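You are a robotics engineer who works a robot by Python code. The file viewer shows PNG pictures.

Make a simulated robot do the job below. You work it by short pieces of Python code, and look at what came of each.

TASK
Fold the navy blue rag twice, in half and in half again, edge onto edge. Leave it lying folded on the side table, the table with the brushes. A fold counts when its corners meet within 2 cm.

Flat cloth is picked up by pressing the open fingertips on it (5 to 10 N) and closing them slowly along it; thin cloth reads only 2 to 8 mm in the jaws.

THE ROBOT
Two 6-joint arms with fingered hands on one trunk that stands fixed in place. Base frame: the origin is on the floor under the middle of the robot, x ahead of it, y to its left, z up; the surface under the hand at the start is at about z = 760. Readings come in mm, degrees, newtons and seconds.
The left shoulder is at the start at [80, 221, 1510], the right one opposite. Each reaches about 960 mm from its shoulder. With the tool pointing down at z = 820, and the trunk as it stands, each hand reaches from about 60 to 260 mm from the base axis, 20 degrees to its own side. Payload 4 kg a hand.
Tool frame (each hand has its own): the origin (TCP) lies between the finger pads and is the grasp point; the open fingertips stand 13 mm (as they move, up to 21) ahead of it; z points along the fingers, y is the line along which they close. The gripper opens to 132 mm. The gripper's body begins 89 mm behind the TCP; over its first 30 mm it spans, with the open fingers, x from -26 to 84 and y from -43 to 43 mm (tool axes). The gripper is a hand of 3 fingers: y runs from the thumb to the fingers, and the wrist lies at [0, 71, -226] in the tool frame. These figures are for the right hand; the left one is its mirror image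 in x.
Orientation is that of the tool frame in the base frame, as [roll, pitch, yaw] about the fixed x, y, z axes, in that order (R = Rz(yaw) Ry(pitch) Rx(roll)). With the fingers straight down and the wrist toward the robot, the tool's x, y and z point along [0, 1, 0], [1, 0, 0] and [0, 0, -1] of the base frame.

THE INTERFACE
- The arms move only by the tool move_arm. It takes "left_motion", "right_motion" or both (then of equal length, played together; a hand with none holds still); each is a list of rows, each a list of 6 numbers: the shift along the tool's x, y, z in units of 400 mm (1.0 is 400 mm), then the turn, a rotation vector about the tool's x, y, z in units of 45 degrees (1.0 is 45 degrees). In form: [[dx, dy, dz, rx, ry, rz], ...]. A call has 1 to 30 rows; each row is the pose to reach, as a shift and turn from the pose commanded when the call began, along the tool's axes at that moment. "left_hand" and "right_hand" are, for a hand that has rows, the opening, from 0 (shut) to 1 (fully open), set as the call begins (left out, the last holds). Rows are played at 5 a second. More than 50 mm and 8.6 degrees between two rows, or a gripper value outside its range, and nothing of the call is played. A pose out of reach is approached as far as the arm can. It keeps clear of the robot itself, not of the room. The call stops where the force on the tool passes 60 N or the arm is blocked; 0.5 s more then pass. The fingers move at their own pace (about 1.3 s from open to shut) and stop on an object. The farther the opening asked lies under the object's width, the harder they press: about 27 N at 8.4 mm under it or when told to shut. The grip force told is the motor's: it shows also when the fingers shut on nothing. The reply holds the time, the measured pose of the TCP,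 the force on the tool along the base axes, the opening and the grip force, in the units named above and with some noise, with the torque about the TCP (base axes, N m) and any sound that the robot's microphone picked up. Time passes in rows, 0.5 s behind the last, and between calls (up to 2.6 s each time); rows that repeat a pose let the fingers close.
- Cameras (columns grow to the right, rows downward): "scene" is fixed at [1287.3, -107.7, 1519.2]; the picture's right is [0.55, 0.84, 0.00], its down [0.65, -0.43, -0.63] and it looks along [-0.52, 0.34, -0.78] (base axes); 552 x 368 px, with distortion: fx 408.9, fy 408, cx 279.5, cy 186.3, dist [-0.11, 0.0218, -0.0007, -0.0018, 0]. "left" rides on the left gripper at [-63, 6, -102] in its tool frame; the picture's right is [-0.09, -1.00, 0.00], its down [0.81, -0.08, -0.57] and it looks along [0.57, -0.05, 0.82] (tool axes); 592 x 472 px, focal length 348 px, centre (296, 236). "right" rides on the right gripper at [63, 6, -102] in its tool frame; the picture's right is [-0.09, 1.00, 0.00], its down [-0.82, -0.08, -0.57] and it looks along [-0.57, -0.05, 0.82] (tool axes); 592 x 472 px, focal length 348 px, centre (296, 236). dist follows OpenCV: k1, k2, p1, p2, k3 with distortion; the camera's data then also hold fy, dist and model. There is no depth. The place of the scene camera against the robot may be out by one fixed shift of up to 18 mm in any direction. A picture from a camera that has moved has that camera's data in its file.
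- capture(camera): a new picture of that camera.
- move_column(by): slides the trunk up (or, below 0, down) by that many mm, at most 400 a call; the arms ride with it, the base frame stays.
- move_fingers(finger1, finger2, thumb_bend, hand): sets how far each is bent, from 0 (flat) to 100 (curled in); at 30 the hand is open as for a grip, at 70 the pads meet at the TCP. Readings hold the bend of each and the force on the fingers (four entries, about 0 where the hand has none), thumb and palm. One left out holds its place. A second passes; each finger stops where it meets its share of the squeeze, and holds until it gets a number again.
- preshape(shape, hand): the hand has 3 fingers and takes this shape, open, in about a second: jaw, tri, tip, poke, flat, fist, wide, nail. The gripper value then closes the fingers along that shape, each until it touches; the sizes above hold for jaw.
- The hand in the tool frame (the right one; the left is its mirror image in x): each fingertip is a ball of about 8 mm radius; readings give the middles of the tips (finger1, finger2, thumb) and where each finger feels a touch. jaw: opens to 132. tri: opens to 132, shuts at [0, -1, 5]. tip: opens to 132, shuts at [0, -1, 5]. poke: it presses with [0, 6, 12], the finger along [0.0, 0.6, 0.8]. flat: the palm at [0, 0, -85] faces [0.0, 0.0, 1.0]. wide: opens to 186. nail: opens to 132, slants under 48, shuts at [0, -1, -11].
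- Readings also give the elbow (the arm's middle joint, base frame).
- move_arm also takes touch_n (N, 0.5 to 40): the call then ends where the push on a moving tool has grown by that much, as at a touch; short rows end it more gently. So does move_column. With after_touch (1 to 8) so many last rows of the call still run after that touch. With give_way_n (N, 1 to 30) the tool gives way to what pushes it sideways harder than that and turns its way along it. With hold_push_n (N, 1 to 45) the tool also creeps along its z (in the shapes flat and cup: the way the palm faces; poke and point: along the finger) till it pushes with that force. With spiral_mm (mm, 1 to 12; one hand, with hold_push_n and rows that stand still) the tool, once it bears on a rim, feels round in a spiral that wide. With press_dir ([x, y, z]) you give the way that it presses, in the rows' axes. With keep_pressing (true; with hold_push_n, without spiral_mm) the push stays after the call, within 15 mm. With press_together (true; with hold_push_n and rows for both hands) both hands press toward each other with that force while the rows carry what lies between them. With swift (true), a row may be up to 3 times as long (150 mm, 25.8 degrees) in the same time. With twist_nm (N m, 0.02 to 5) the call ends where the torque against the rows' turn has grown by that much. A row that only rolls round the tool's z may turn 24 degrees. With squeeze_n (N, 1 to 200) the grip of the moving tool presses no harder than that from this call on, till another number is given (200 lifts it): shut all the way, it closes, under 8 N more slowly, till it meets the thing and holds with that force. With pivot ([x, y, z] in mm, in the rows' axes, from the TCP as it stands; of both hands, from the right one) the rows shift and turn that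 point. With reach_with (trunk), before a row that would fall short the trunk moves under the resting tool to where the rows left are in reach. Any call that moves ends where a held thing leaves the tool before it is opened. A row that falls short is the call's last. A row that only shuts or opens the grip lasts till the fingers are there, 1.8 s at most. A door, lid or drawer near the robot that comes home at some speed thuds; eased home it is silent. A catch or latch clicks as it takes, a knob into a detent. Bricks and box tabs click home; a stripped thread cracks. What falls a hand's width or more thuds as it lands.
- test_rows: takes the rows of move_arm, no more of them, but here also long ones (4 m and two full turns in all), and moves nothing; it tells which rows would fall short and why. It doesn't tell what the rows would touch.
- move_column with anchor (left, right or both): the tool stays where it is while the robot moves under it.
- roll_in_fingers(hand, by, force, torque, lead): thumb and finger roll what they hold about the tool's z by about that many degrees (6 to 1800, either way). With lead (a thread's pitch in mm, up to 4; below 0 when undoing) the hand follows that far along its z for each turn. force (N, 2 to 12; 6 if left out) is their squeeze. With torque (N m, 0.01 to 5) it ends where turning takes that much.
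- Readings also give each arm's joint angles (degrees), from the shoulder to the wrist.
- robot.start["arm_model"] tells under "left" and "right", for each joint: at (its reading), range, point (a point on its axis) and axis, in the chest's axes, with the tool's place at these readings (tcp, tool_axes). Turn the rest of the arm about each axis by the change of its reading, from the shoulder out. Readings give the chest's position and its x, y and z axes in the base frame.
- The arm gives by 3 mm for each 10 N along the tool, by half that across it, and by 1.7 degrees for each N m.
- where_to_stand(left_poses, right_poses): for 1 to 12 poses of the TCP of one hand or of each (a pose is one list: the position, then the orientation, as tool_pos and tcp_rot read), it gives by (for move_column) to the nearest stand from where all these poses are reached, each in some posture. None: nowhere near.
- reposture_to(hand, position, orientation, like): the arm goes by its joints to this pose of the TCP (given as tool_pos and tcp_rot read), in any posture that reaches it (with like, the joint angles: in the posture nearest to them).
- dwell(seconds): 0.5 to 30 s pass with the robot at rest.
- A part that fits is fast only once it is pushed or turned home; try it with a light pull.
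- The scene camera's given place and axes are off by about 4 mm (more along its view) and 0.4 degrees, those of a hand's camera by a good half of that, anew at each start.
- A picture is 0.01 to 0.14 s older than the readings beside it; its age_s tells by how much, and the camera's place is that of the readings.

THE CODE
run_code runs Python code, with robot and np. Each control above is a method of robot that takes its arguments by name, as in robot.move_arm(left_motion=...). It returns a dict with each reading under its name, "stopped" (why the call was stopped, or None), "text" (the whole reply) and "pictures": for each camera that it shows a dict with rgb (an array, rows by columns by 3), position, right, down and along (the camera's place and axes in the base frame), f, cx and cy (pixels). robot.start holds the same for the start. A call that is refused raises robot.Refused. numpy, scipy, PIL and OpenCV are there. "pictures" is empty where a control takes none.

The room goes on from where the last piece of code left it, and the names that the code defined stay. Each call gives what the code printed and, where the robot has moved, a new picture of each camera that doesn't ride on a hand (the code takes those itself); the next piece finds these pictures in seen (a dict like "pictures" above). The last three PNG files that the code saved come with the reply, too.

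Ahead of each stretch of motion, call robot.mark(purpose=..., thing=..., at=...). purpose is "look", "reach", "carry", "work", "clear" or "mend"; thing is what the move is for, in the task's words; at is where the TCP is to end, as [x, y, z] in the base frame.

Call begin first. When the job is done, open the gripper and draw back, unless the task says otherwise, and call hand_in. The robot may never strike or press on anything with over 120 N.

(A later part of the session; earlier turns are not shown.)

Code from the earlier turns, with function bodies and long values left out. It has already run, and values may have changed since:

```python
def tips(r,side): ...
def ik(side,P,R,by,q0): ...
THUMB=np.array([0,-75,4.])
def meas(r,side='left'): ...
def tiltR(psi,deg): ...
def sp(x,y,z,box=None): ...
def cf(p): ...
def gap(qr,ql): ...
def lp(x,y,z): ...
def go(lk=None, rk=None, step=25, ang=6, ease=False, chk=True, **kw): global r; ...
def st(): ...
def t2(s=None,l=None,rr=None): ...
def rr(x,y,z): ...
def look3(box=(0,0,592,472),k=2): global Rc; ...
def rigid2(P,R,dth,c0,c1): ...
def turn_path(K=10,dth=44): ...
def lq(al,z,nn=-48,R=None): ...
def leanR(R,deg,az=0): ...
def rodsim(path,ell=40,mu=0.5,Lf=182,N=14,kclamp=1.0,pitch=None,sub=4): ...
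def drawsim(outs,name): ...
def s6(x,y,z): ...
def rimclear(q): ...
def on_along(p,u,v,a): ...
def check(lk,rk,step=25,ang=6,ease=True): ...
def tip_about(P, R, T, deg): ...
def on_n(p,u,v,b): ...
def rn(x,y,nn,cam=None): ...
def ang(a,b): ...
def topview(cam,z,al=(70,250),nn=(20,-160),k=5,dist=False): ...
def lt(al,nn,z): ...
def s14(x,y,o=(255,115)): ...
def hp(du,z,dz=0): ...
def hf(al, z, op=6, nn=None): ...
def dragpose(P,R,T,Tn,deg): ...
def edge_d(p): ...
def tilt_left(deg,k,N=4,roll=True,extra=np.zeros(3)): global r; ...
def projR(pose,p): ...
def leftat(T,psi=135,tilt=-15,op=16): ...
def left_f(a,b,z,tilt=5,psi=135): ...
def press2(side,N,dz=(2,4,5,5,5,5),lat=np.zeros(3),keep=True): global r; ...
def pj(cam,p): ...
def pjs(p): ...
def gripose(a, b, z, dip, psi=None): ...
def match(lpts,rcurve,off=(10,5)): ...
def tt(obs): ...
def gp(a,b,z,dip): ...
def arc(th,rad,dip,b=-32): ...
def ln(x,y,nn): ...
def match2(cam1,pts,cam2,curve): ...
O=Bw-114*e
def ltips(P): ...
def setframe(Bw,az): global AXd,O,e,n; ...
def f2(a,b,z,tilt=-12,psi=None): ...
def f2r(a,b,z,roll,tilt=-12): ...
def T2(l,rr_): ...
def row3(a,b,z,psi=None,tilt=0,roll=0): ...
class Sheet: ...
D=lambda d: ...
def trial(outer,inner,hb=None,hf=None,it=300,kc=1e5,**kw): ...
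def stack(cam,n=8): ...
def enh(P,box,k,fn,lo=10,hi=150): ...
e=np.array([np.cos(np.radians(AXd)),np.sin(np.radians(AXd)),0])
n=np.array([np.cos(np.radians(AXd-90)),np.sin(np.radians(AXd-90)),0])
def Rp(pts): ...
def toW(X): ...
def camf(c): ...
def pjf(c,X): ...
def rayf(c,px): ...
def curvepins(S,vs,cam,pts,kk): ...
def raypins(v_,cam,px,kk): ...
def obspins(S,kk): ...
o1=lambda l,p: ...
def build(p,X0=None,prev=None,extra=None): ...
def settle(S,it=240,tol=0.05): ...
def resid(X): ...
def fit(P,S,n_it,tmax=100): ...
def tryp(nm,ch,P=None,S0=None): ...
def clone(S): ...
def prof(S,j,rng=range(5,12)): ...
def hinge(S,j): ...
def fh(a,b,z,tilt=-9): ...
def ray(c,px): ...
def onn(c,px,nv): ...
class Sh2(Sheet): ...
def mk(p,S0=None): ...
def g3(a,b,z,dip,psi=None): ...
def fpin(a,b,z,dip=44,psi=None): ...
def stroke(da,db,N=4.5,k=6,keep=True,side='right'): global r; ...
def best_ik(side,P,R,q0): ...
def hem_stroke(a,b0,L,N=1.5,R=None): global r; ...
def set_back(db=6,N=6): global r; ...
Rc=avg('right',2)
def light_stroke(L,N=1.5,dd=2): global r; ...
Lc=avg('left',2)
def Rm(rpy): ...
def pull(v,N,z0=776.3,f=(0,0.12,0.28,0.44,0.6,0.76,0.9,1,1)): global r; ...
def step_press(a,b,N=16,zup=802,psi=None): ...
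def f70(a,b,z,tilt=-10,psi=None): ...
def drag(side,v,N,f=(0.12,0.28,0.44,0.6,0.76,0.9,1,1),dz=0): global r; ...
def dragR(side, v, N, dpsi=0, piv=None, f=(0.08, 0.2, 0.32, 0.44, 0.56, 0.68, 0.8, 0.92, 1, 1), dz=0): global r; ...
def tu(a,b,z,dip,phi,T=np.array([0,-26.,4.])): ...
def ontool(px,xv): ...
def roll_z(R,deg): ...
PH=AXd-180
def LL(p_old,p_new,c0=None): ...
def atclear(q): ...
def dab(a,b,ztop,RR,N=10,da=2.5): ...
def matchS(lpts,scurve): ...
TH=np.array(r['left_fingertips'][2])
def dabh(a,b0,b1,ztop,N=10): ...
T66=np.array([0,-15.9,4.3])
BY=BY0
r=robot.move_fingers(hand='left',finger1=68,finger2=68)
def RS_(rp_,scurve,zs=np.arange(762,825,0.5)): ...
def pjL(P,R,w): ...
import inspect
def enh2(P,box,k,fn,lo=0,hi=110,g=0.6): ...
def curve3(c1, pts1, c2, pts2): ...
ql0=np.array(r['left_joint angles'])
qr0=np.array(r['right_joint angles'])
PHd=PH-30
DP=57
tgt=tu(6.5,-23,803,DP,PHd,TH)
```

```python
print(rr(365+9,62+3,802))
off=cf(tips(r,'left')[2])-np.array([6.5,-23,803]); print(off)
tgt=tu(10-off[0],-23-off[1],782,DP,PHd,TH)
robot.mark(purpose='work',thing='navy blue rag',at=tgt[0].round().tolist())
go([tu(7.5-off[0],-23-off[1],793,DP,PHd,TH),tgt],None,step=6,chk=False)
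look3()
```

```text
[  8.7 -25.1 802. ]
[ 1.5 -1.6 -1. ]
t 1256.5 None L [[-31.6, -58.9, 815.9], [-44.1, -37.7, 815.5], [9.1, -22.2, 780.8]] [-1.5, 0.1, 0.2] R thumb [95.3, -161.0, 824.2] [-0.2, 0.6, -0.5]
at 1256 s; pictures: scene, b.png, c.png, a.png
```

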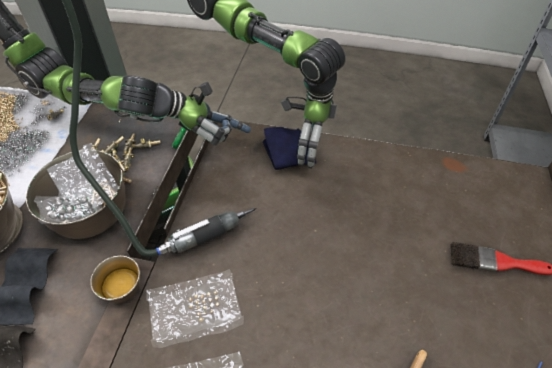

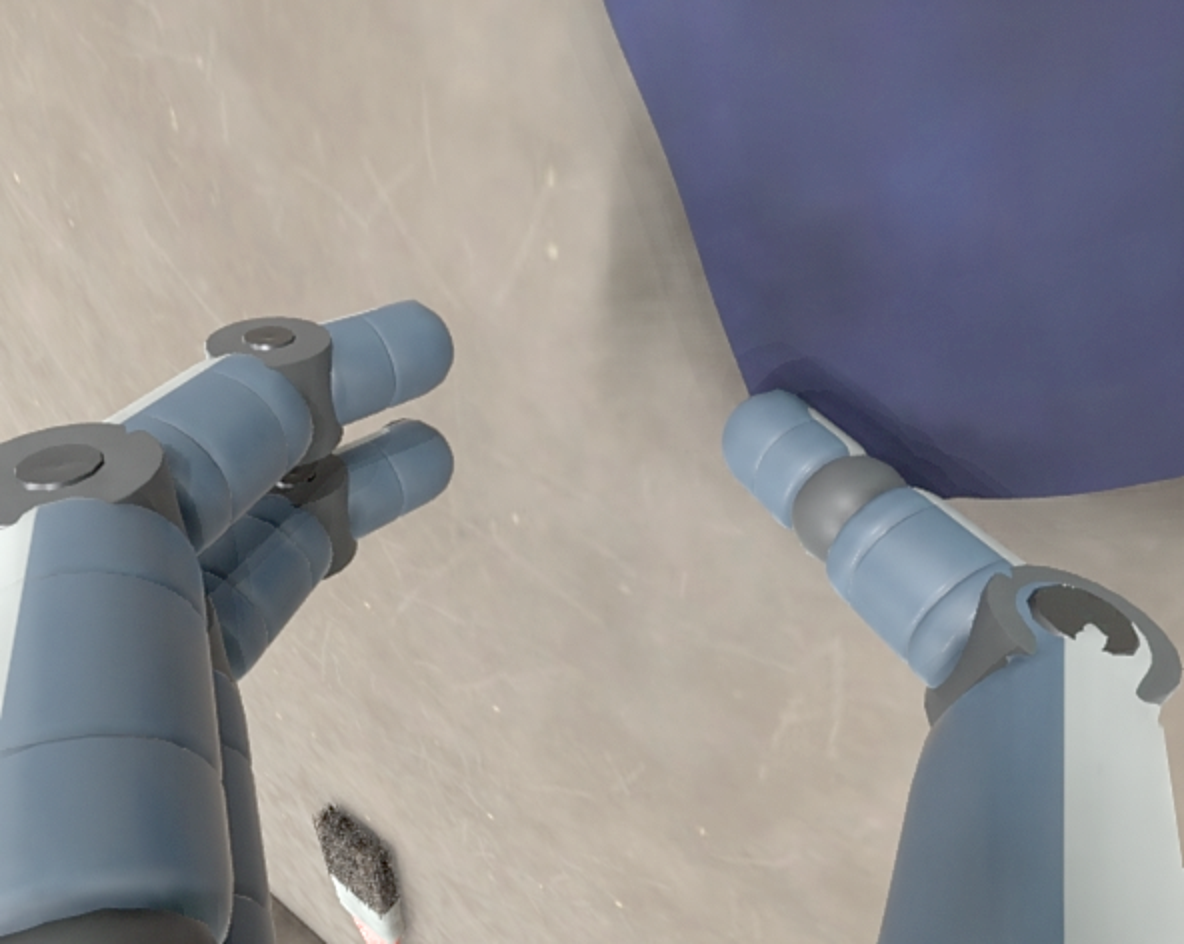

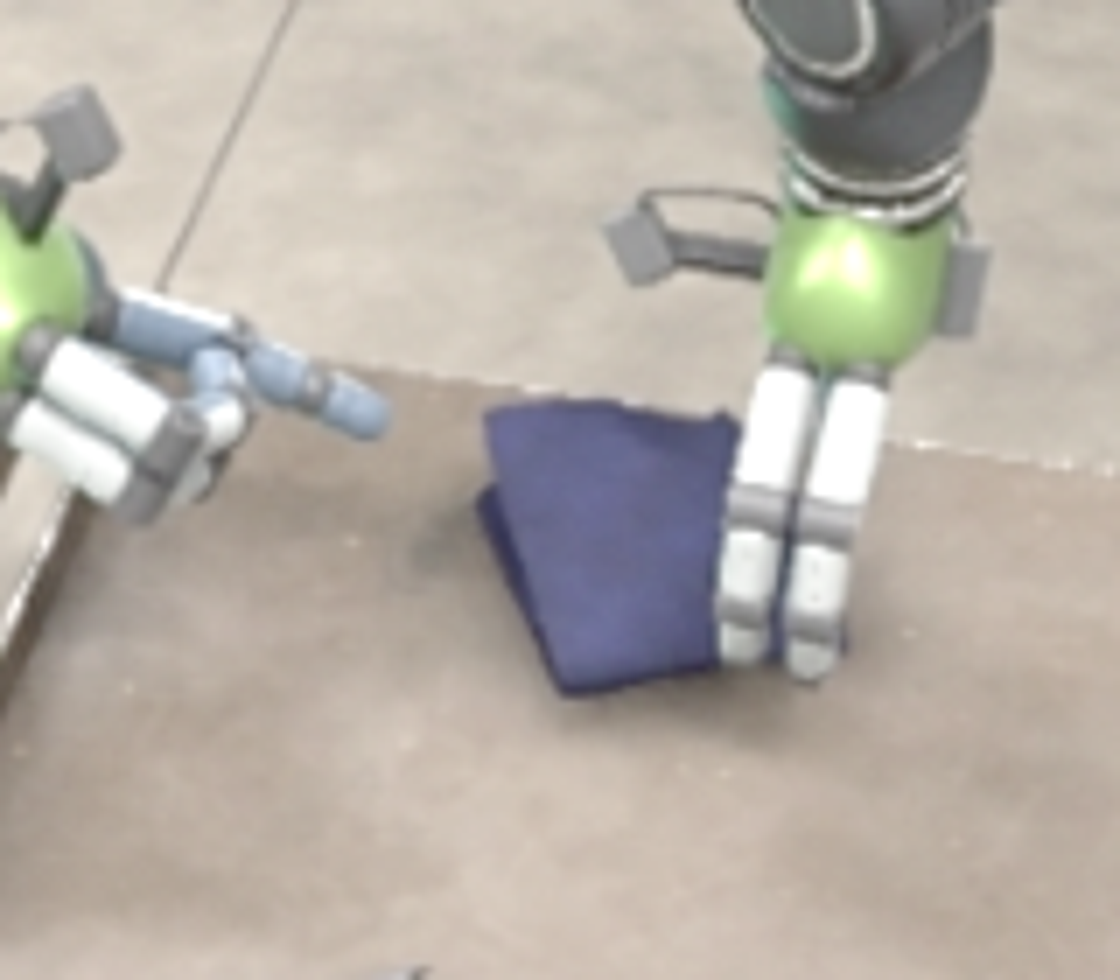

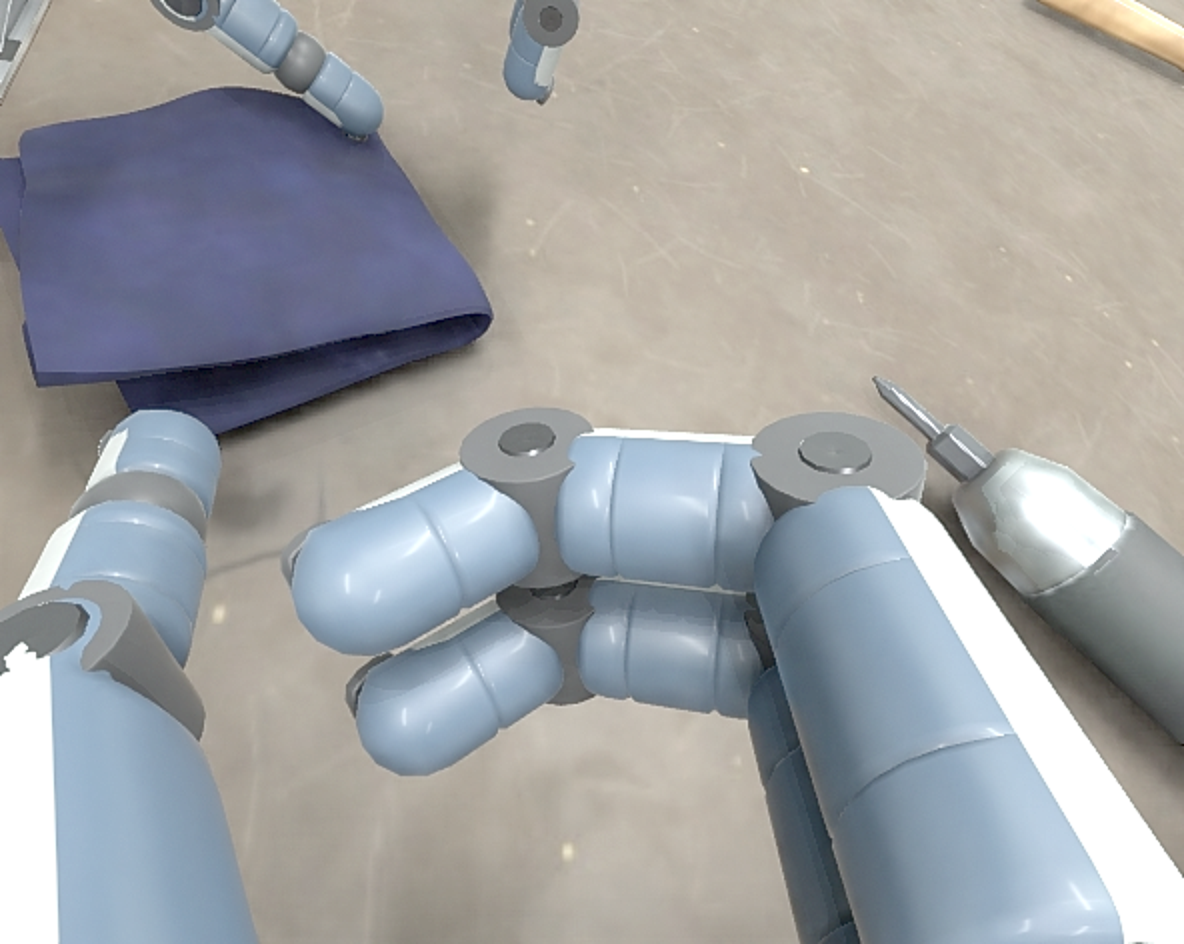

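```python
press2('left',9,dz=(2,4,6,7,7,7),lat=1.0*e)
look3()
```

```text
t 1258.3 None L [[-32.0, -57.9, 805.4], [-44.5, -36.7, 805.1], [7.4, -20.8, 773.9]] [1.2, -0.4, 11.1] R thumb [95.4, -162.0, 825.9] [0.1, -0.1, 0.5]
at 1258 s; pictures: scene, b.png, c.png, a.png
```

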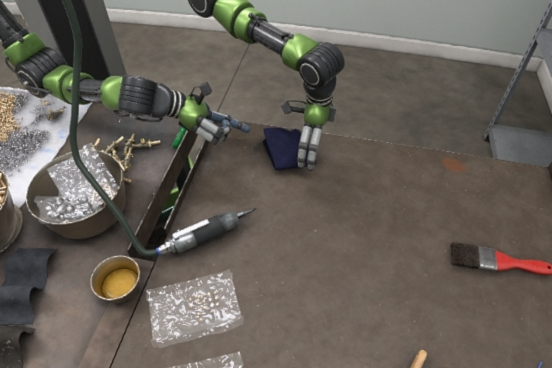

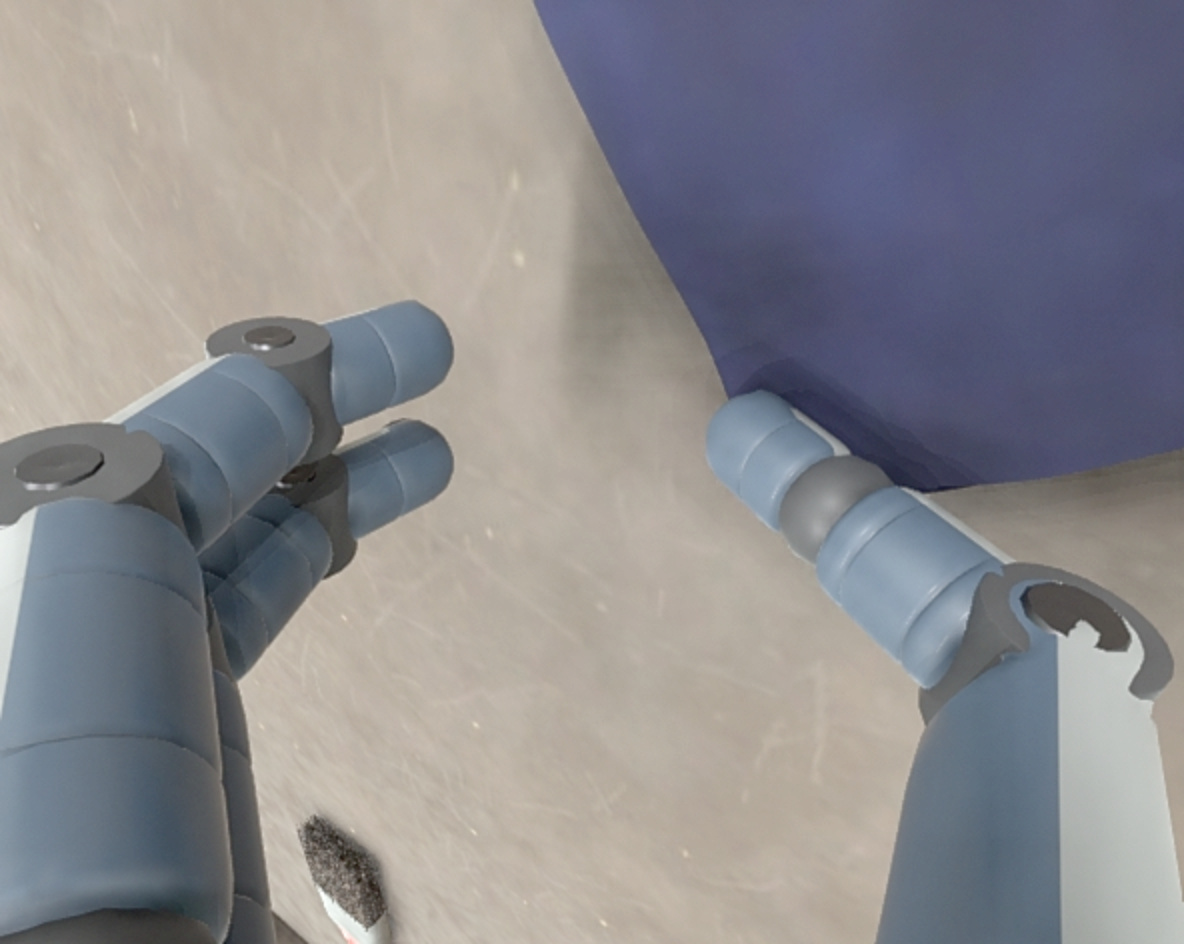

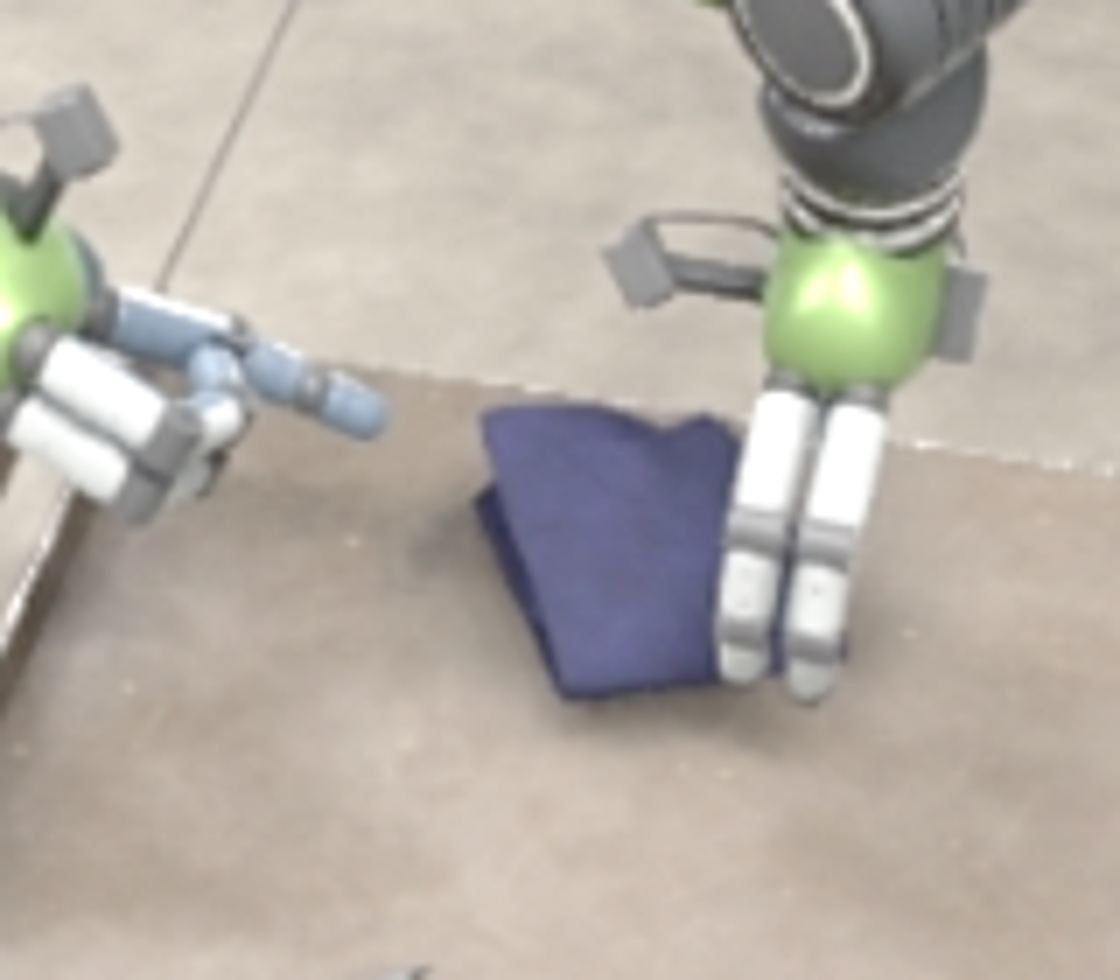

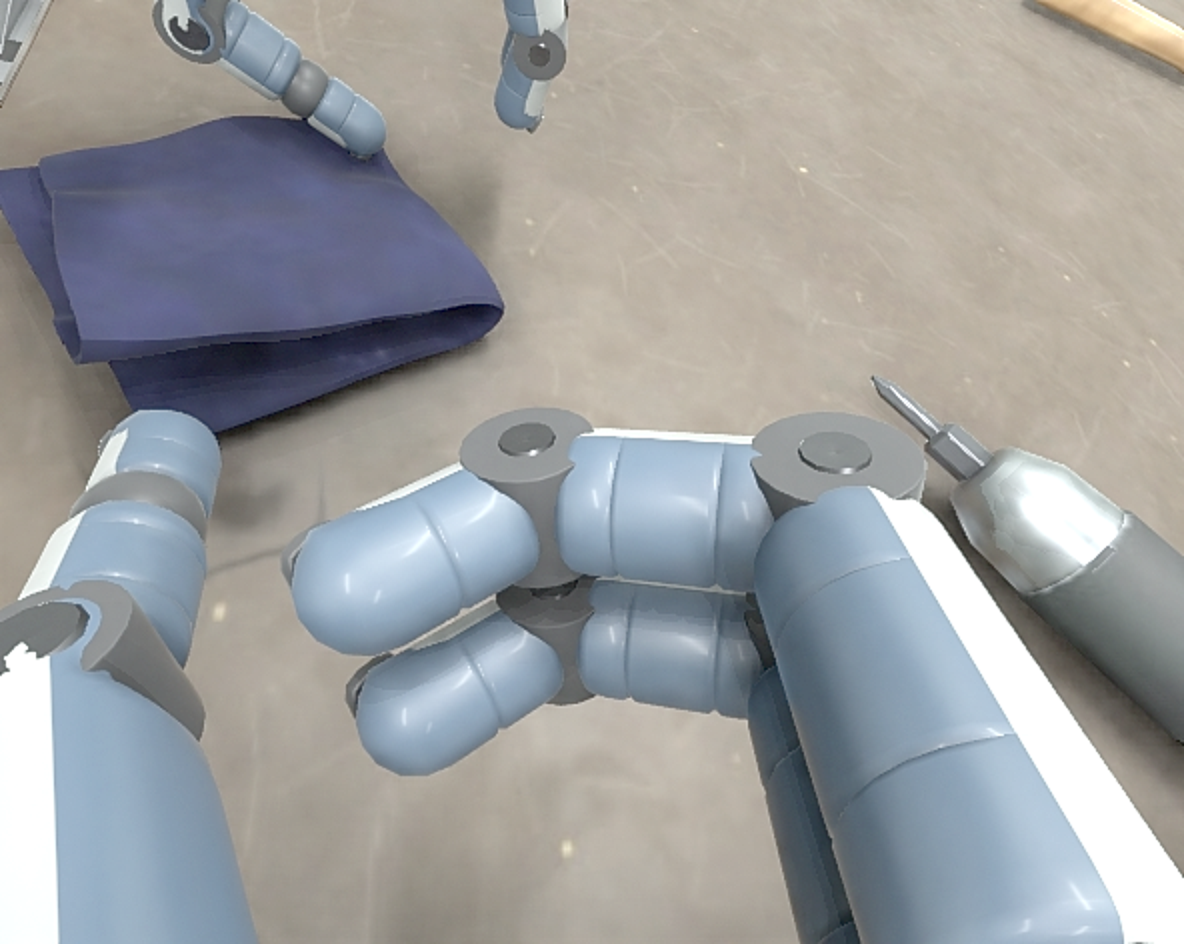

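```python
T0=cf(tips(r,'left')[2])
tgt=tu(125,15,822,42,PH-60,TH)
robot.mark(purpose='clear',thing='navy blue rag',at=tgt[0].round().tolist())
P0,R0=meas(r,'left')
go([(P0+np.array([0,0,12.]),R0),(P0+np.array([0,0,28.]),R0),(P0+np.array([0,0,46.])+8*e+4*n,R0)],None,step=9,chk=False)
look3(); L_mid=Lc
```

```text
t 1260.3 None L [[-21.6, -56.4, 847.0], [-34.0, -35.2, 846.7], [19.7, -19.3, 813.2]] [-0.2, 0.7, 0.0] R thumb [95.2, -161.6, 825.3] [0.0, -0.5, -0.7]
at 1260 s; pictures: scene, b.png, c.png, a.png
```

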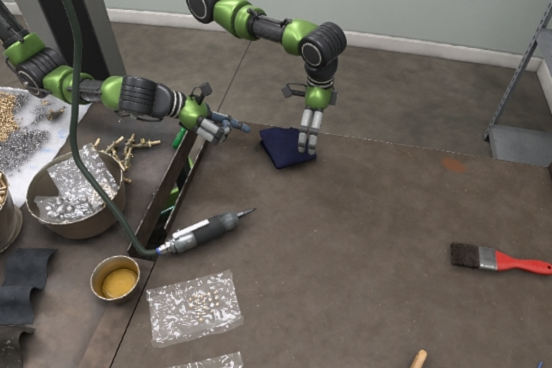

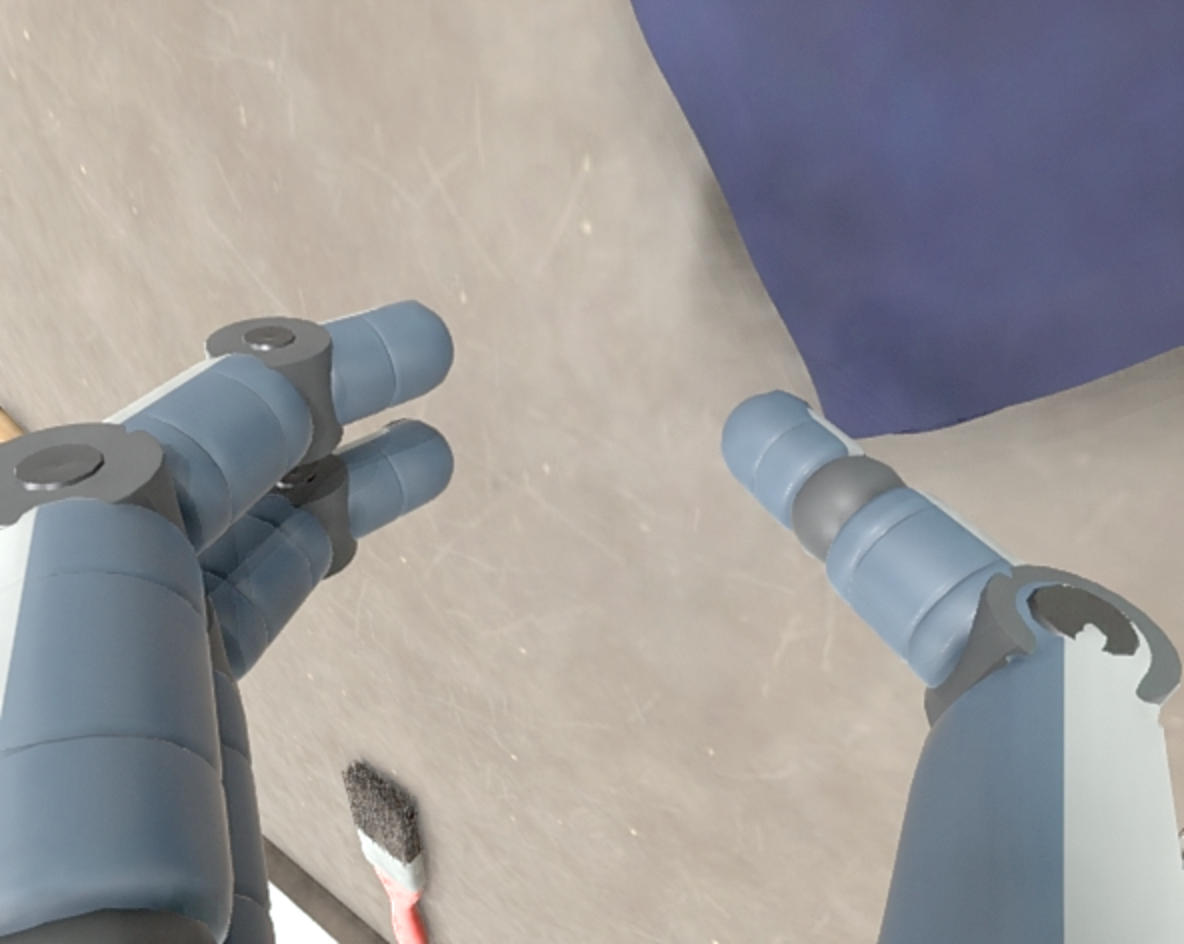

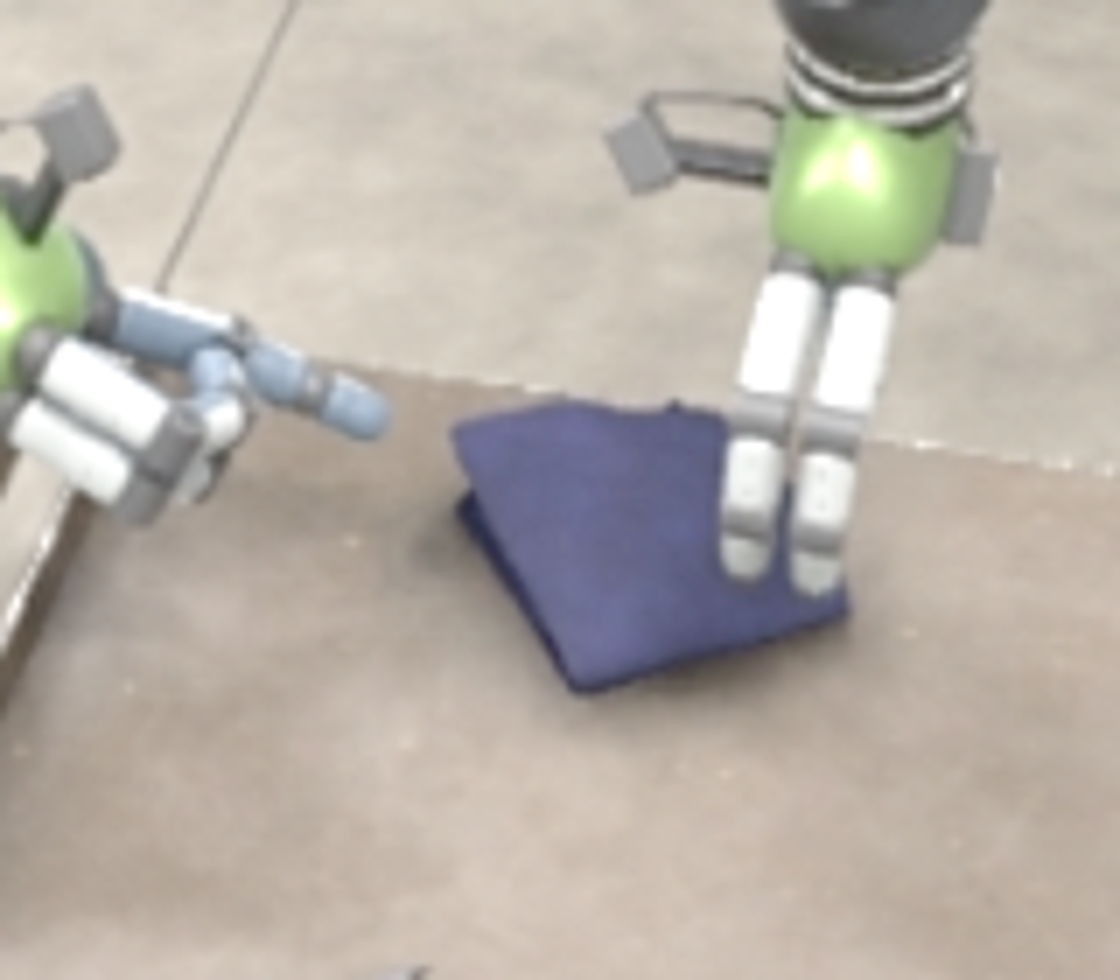

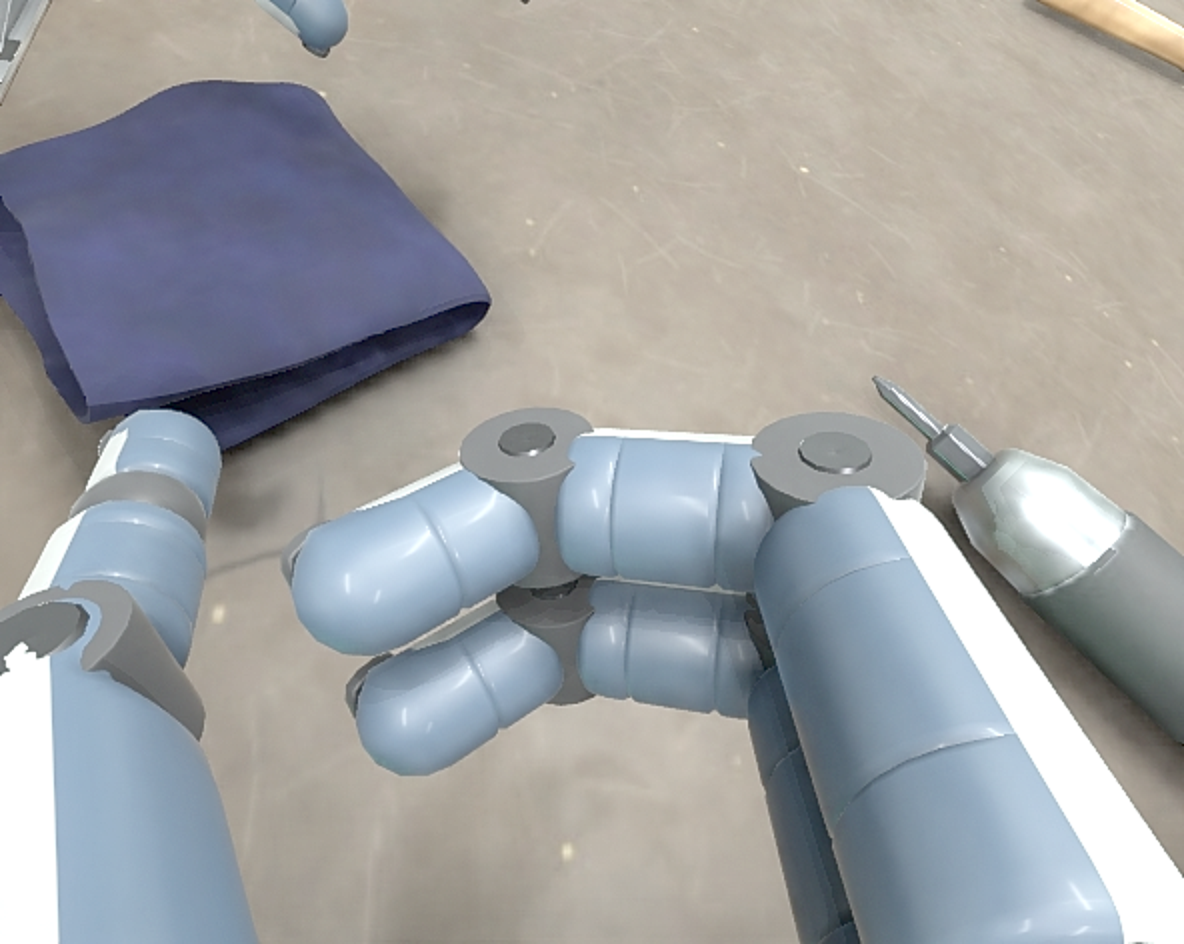

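```python
tgt=tu(132,-2,822,42,PH-62,TH)
robot.mark(purpose='look',thing='navy blue rag',at=tgt[0].round().tolist())
go([tu(70,-5,826,50,PH-48,TH),tgt],None,step=22,ang=7)
look3(); LS2=stack('left',10); enh2(LS2,(300,80,440,220),7,'a.png',hi=130)
```

```text
rows 7 err 0.0 gap 102.0 hose 69.0 low 860.0
t 1263.0 None L [[122.4, -43.0, 870.0], [100.5, -31.9, 869.8], [132.2, 0.9, 823.1]] [0.2, -0.7, -1.1] R thumb [94.6, -161.1, 825.3] [-0.3, -0.1, 0.5]
at 1263 s; pictures: scene, b.png, c.png, a.png
```

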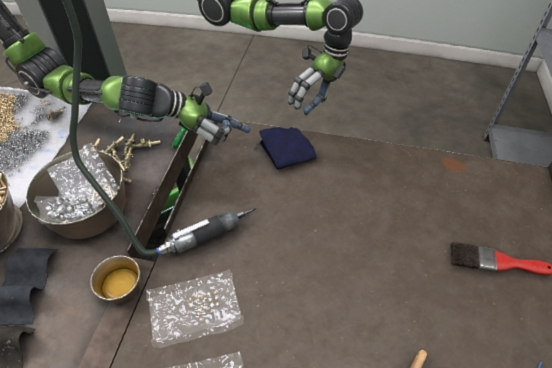

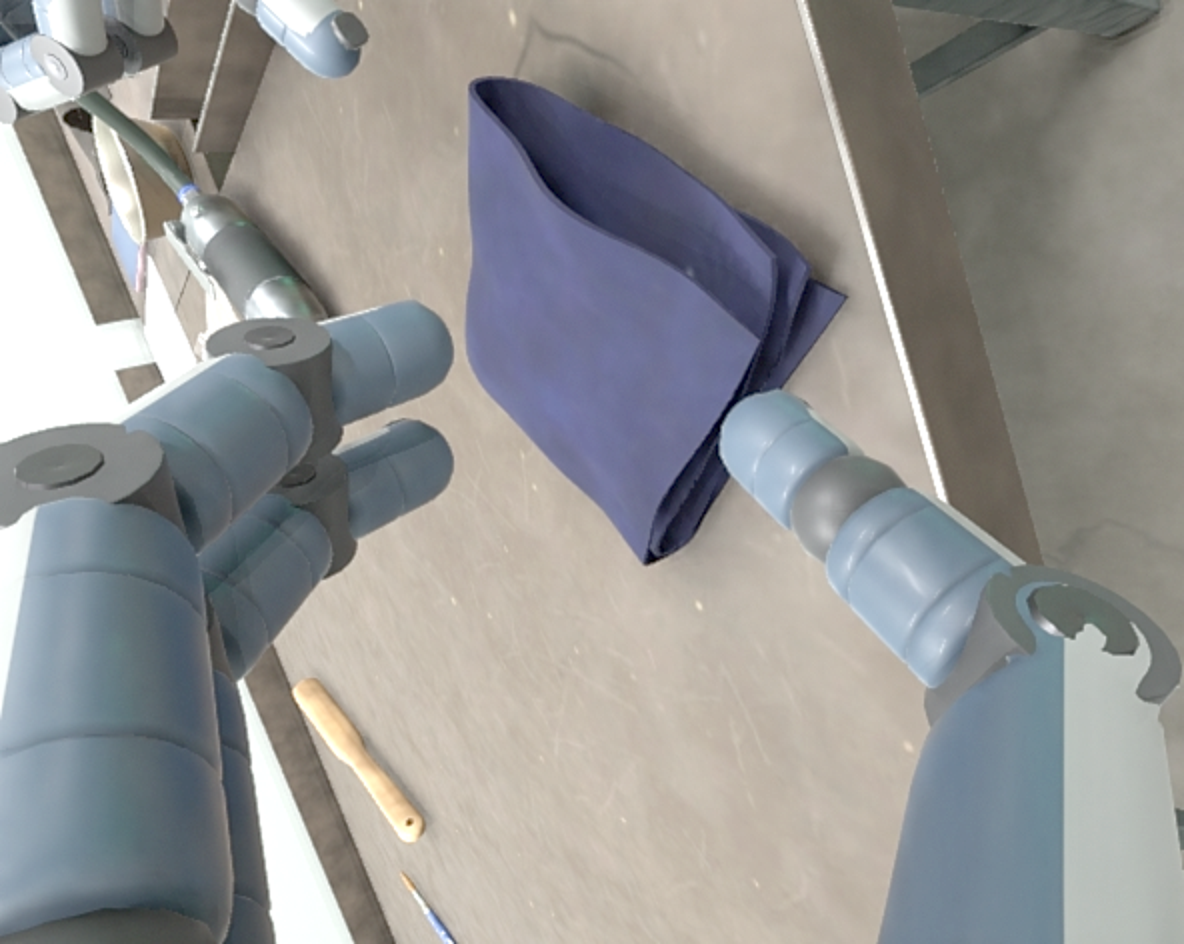

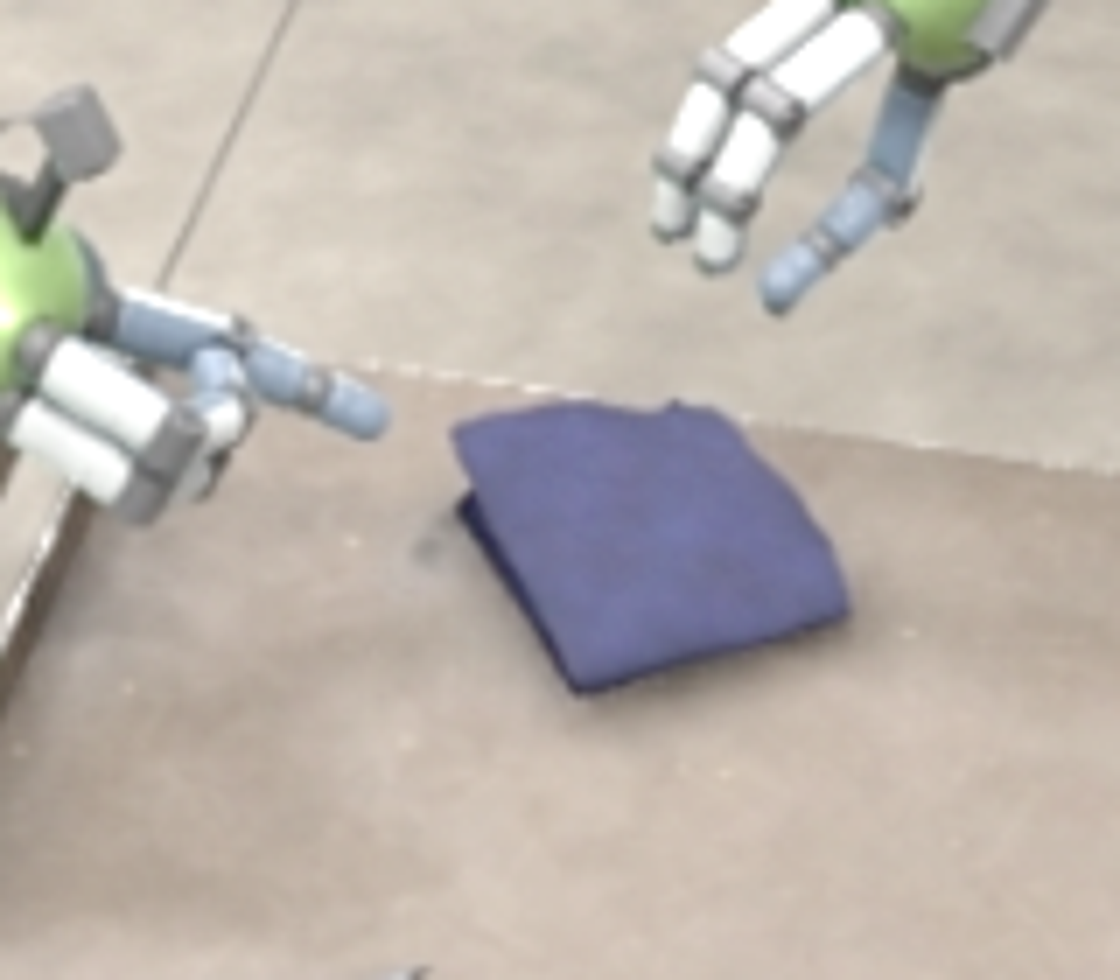

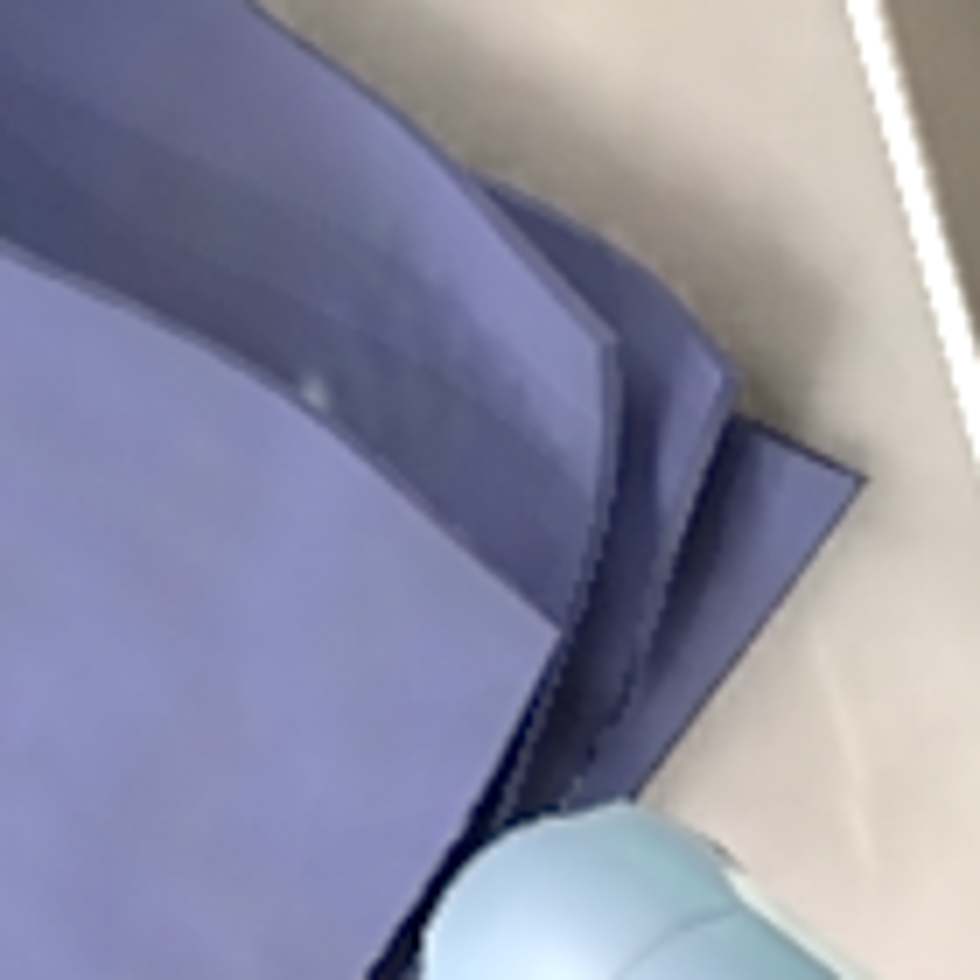

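```python
def e2(x,y,box=(300,80),k=7): return ((box[0]+x/k)*2,(box[1]+y/k)*2)
pc,pd,pa,pb=e2(560,632),e2(610,342),e2(732,375),e2(865,480)
print(pc,pd,pa,pb)
for s in [(712,408),(718,410),(725,413)]: print('C',t2(s=s,l=pc))
print('D',t2(s=(675,401),l=pd))
for z in (776,779,782): print('C',z,lp(*pc,z))
for z in (775,778,780): print('D',z,lp(*pd,z))
for z in (769,771,774): print('A',z,lp(*pa,z))
for z in (762,764,766): print('B',z,lp(*pb,z))
print('NR',tt([(Lc,(478,80)),(Rc,(86+9,418+3))]), t2(s=(451,432),rr=(86+9,418+3)), t2(s=(451,432),l=(478,80)))
print('NL',cf(sp(455,510,769)))
SS=stack('scene',16); enh2(SS,(250,115,330,180),14,'a.png',hi=140,g=0.8)
```

```text
(760.0, 340.57142857142856) (774.2857142857142, 257.7142857142857) (809.1428571428571, 267.1428571428571) (847.1428571428571, 297.1428571428571)
C ([114.7, -26.8, 783.4], 1.0)
C ([114.1, -25.8, 782.9], 0.1)
C ([113.1, -24.7, 782.2], 1.5)
D ([127.8, -38.6, 777.8], 0.0)
C 776 [109.1 -28.1 776. ]
C 779 [111.3 -27.1 779. ]
C 782 [113.4 -26.2 782. ]
D 775 [126.1 -39.7 775. ]
D 778 [127.9 -38.5 778. ]
D 780 [129.1 -37.7 780. ]
A 769 [128.  -33.5 769. ]
A 771 [129.1 -32.8 771. ]
A 774 [130.7 -31.8 774. ]
B 762 [126.6 -23.3 762. ]
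B 764 [127.6 -22.8 764. ]
B 766 [128.7 -22.3 766. ]
NR ([108.9, -130.2, 799.6], [1.7, 1.7]) ([111.0, -128.0, 795.7], 0.5) ([107.4, -128.7, 800.0], 0.5)
NL [  98.2 -129.8  769. ]
at 1263 s; pictures: a.png
```

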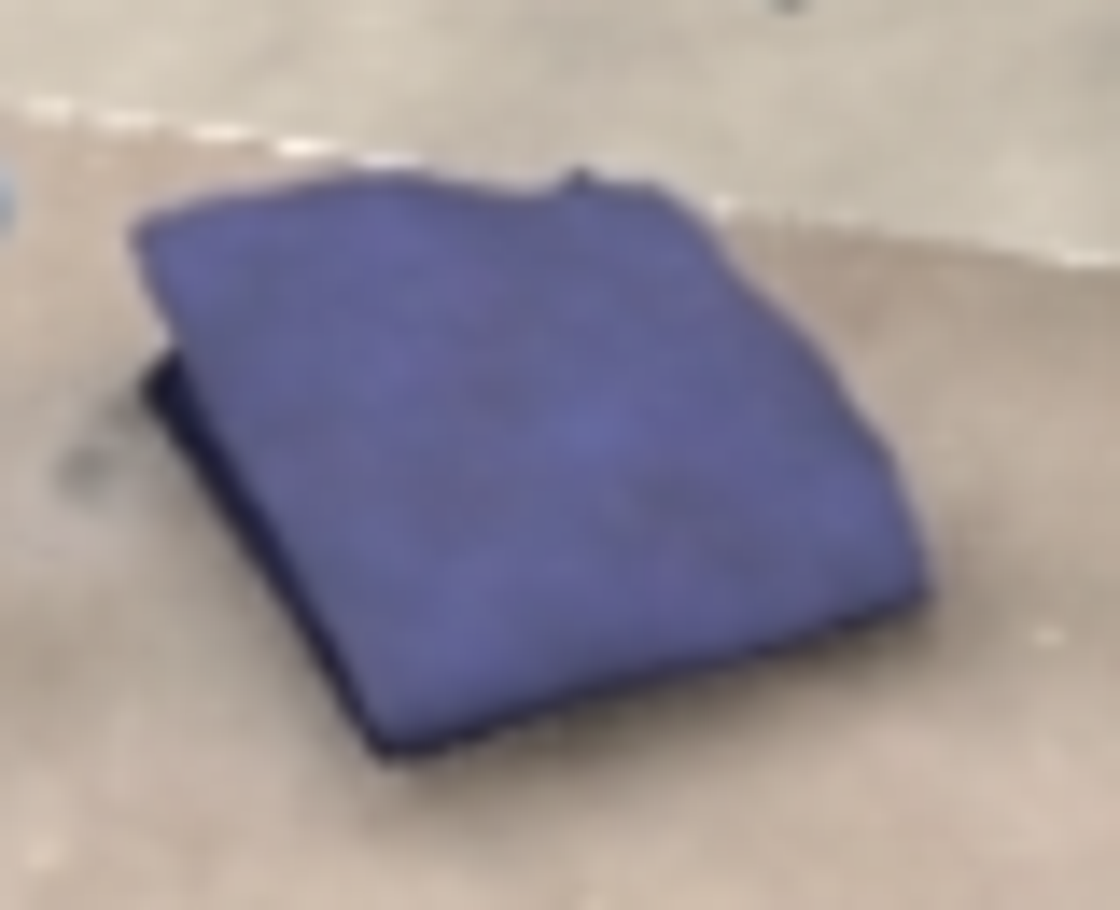

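```python
import linecache
fn=inspect.getsourcefile(dabh) or dabh.__code__.co_filename
print(fn, go.__code__.co_filename, enh2.__code__.co_filename)
for nm in ('RV','RQe','RN','RN2'):
    R_=globals()[nm]; print(nm,[ (np.array([v@e,v@n,v[2]])).round(2).tolist() for v in R_.T])
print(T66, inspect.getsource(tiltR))
```

```text
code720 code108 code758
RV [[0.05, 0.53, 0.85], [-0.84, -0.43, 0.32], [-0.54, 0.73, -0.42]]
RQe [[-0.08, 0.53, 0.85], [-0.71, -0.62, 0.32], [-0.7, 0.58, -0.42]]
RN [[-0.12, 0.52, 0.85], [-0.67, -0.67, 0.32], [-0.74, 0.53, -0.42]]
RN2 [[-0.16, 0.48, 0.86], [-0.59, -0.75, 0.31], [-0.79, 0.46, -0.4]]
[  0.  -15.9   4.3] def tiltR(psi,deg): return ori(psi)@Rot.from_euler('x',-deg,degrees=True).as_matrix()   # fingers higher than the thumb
at 1263 s; pictures: none, as the robot has not moved
```

```python
LS2=stack('left',16); enh2(LS2,(305,210,385,295),11,'a.png',hi=110,g=0.55)
RS2=stack('right',10); enh2(RS2,(0,30,260,240),4,'b.png',hi=150,g=0.6)
enh2(LS2,(225,30,430,200),5,'c.png',hi=130,g=0.6)
```

```text
at 1263 s; pictures: a.png, b.png, c.png
```

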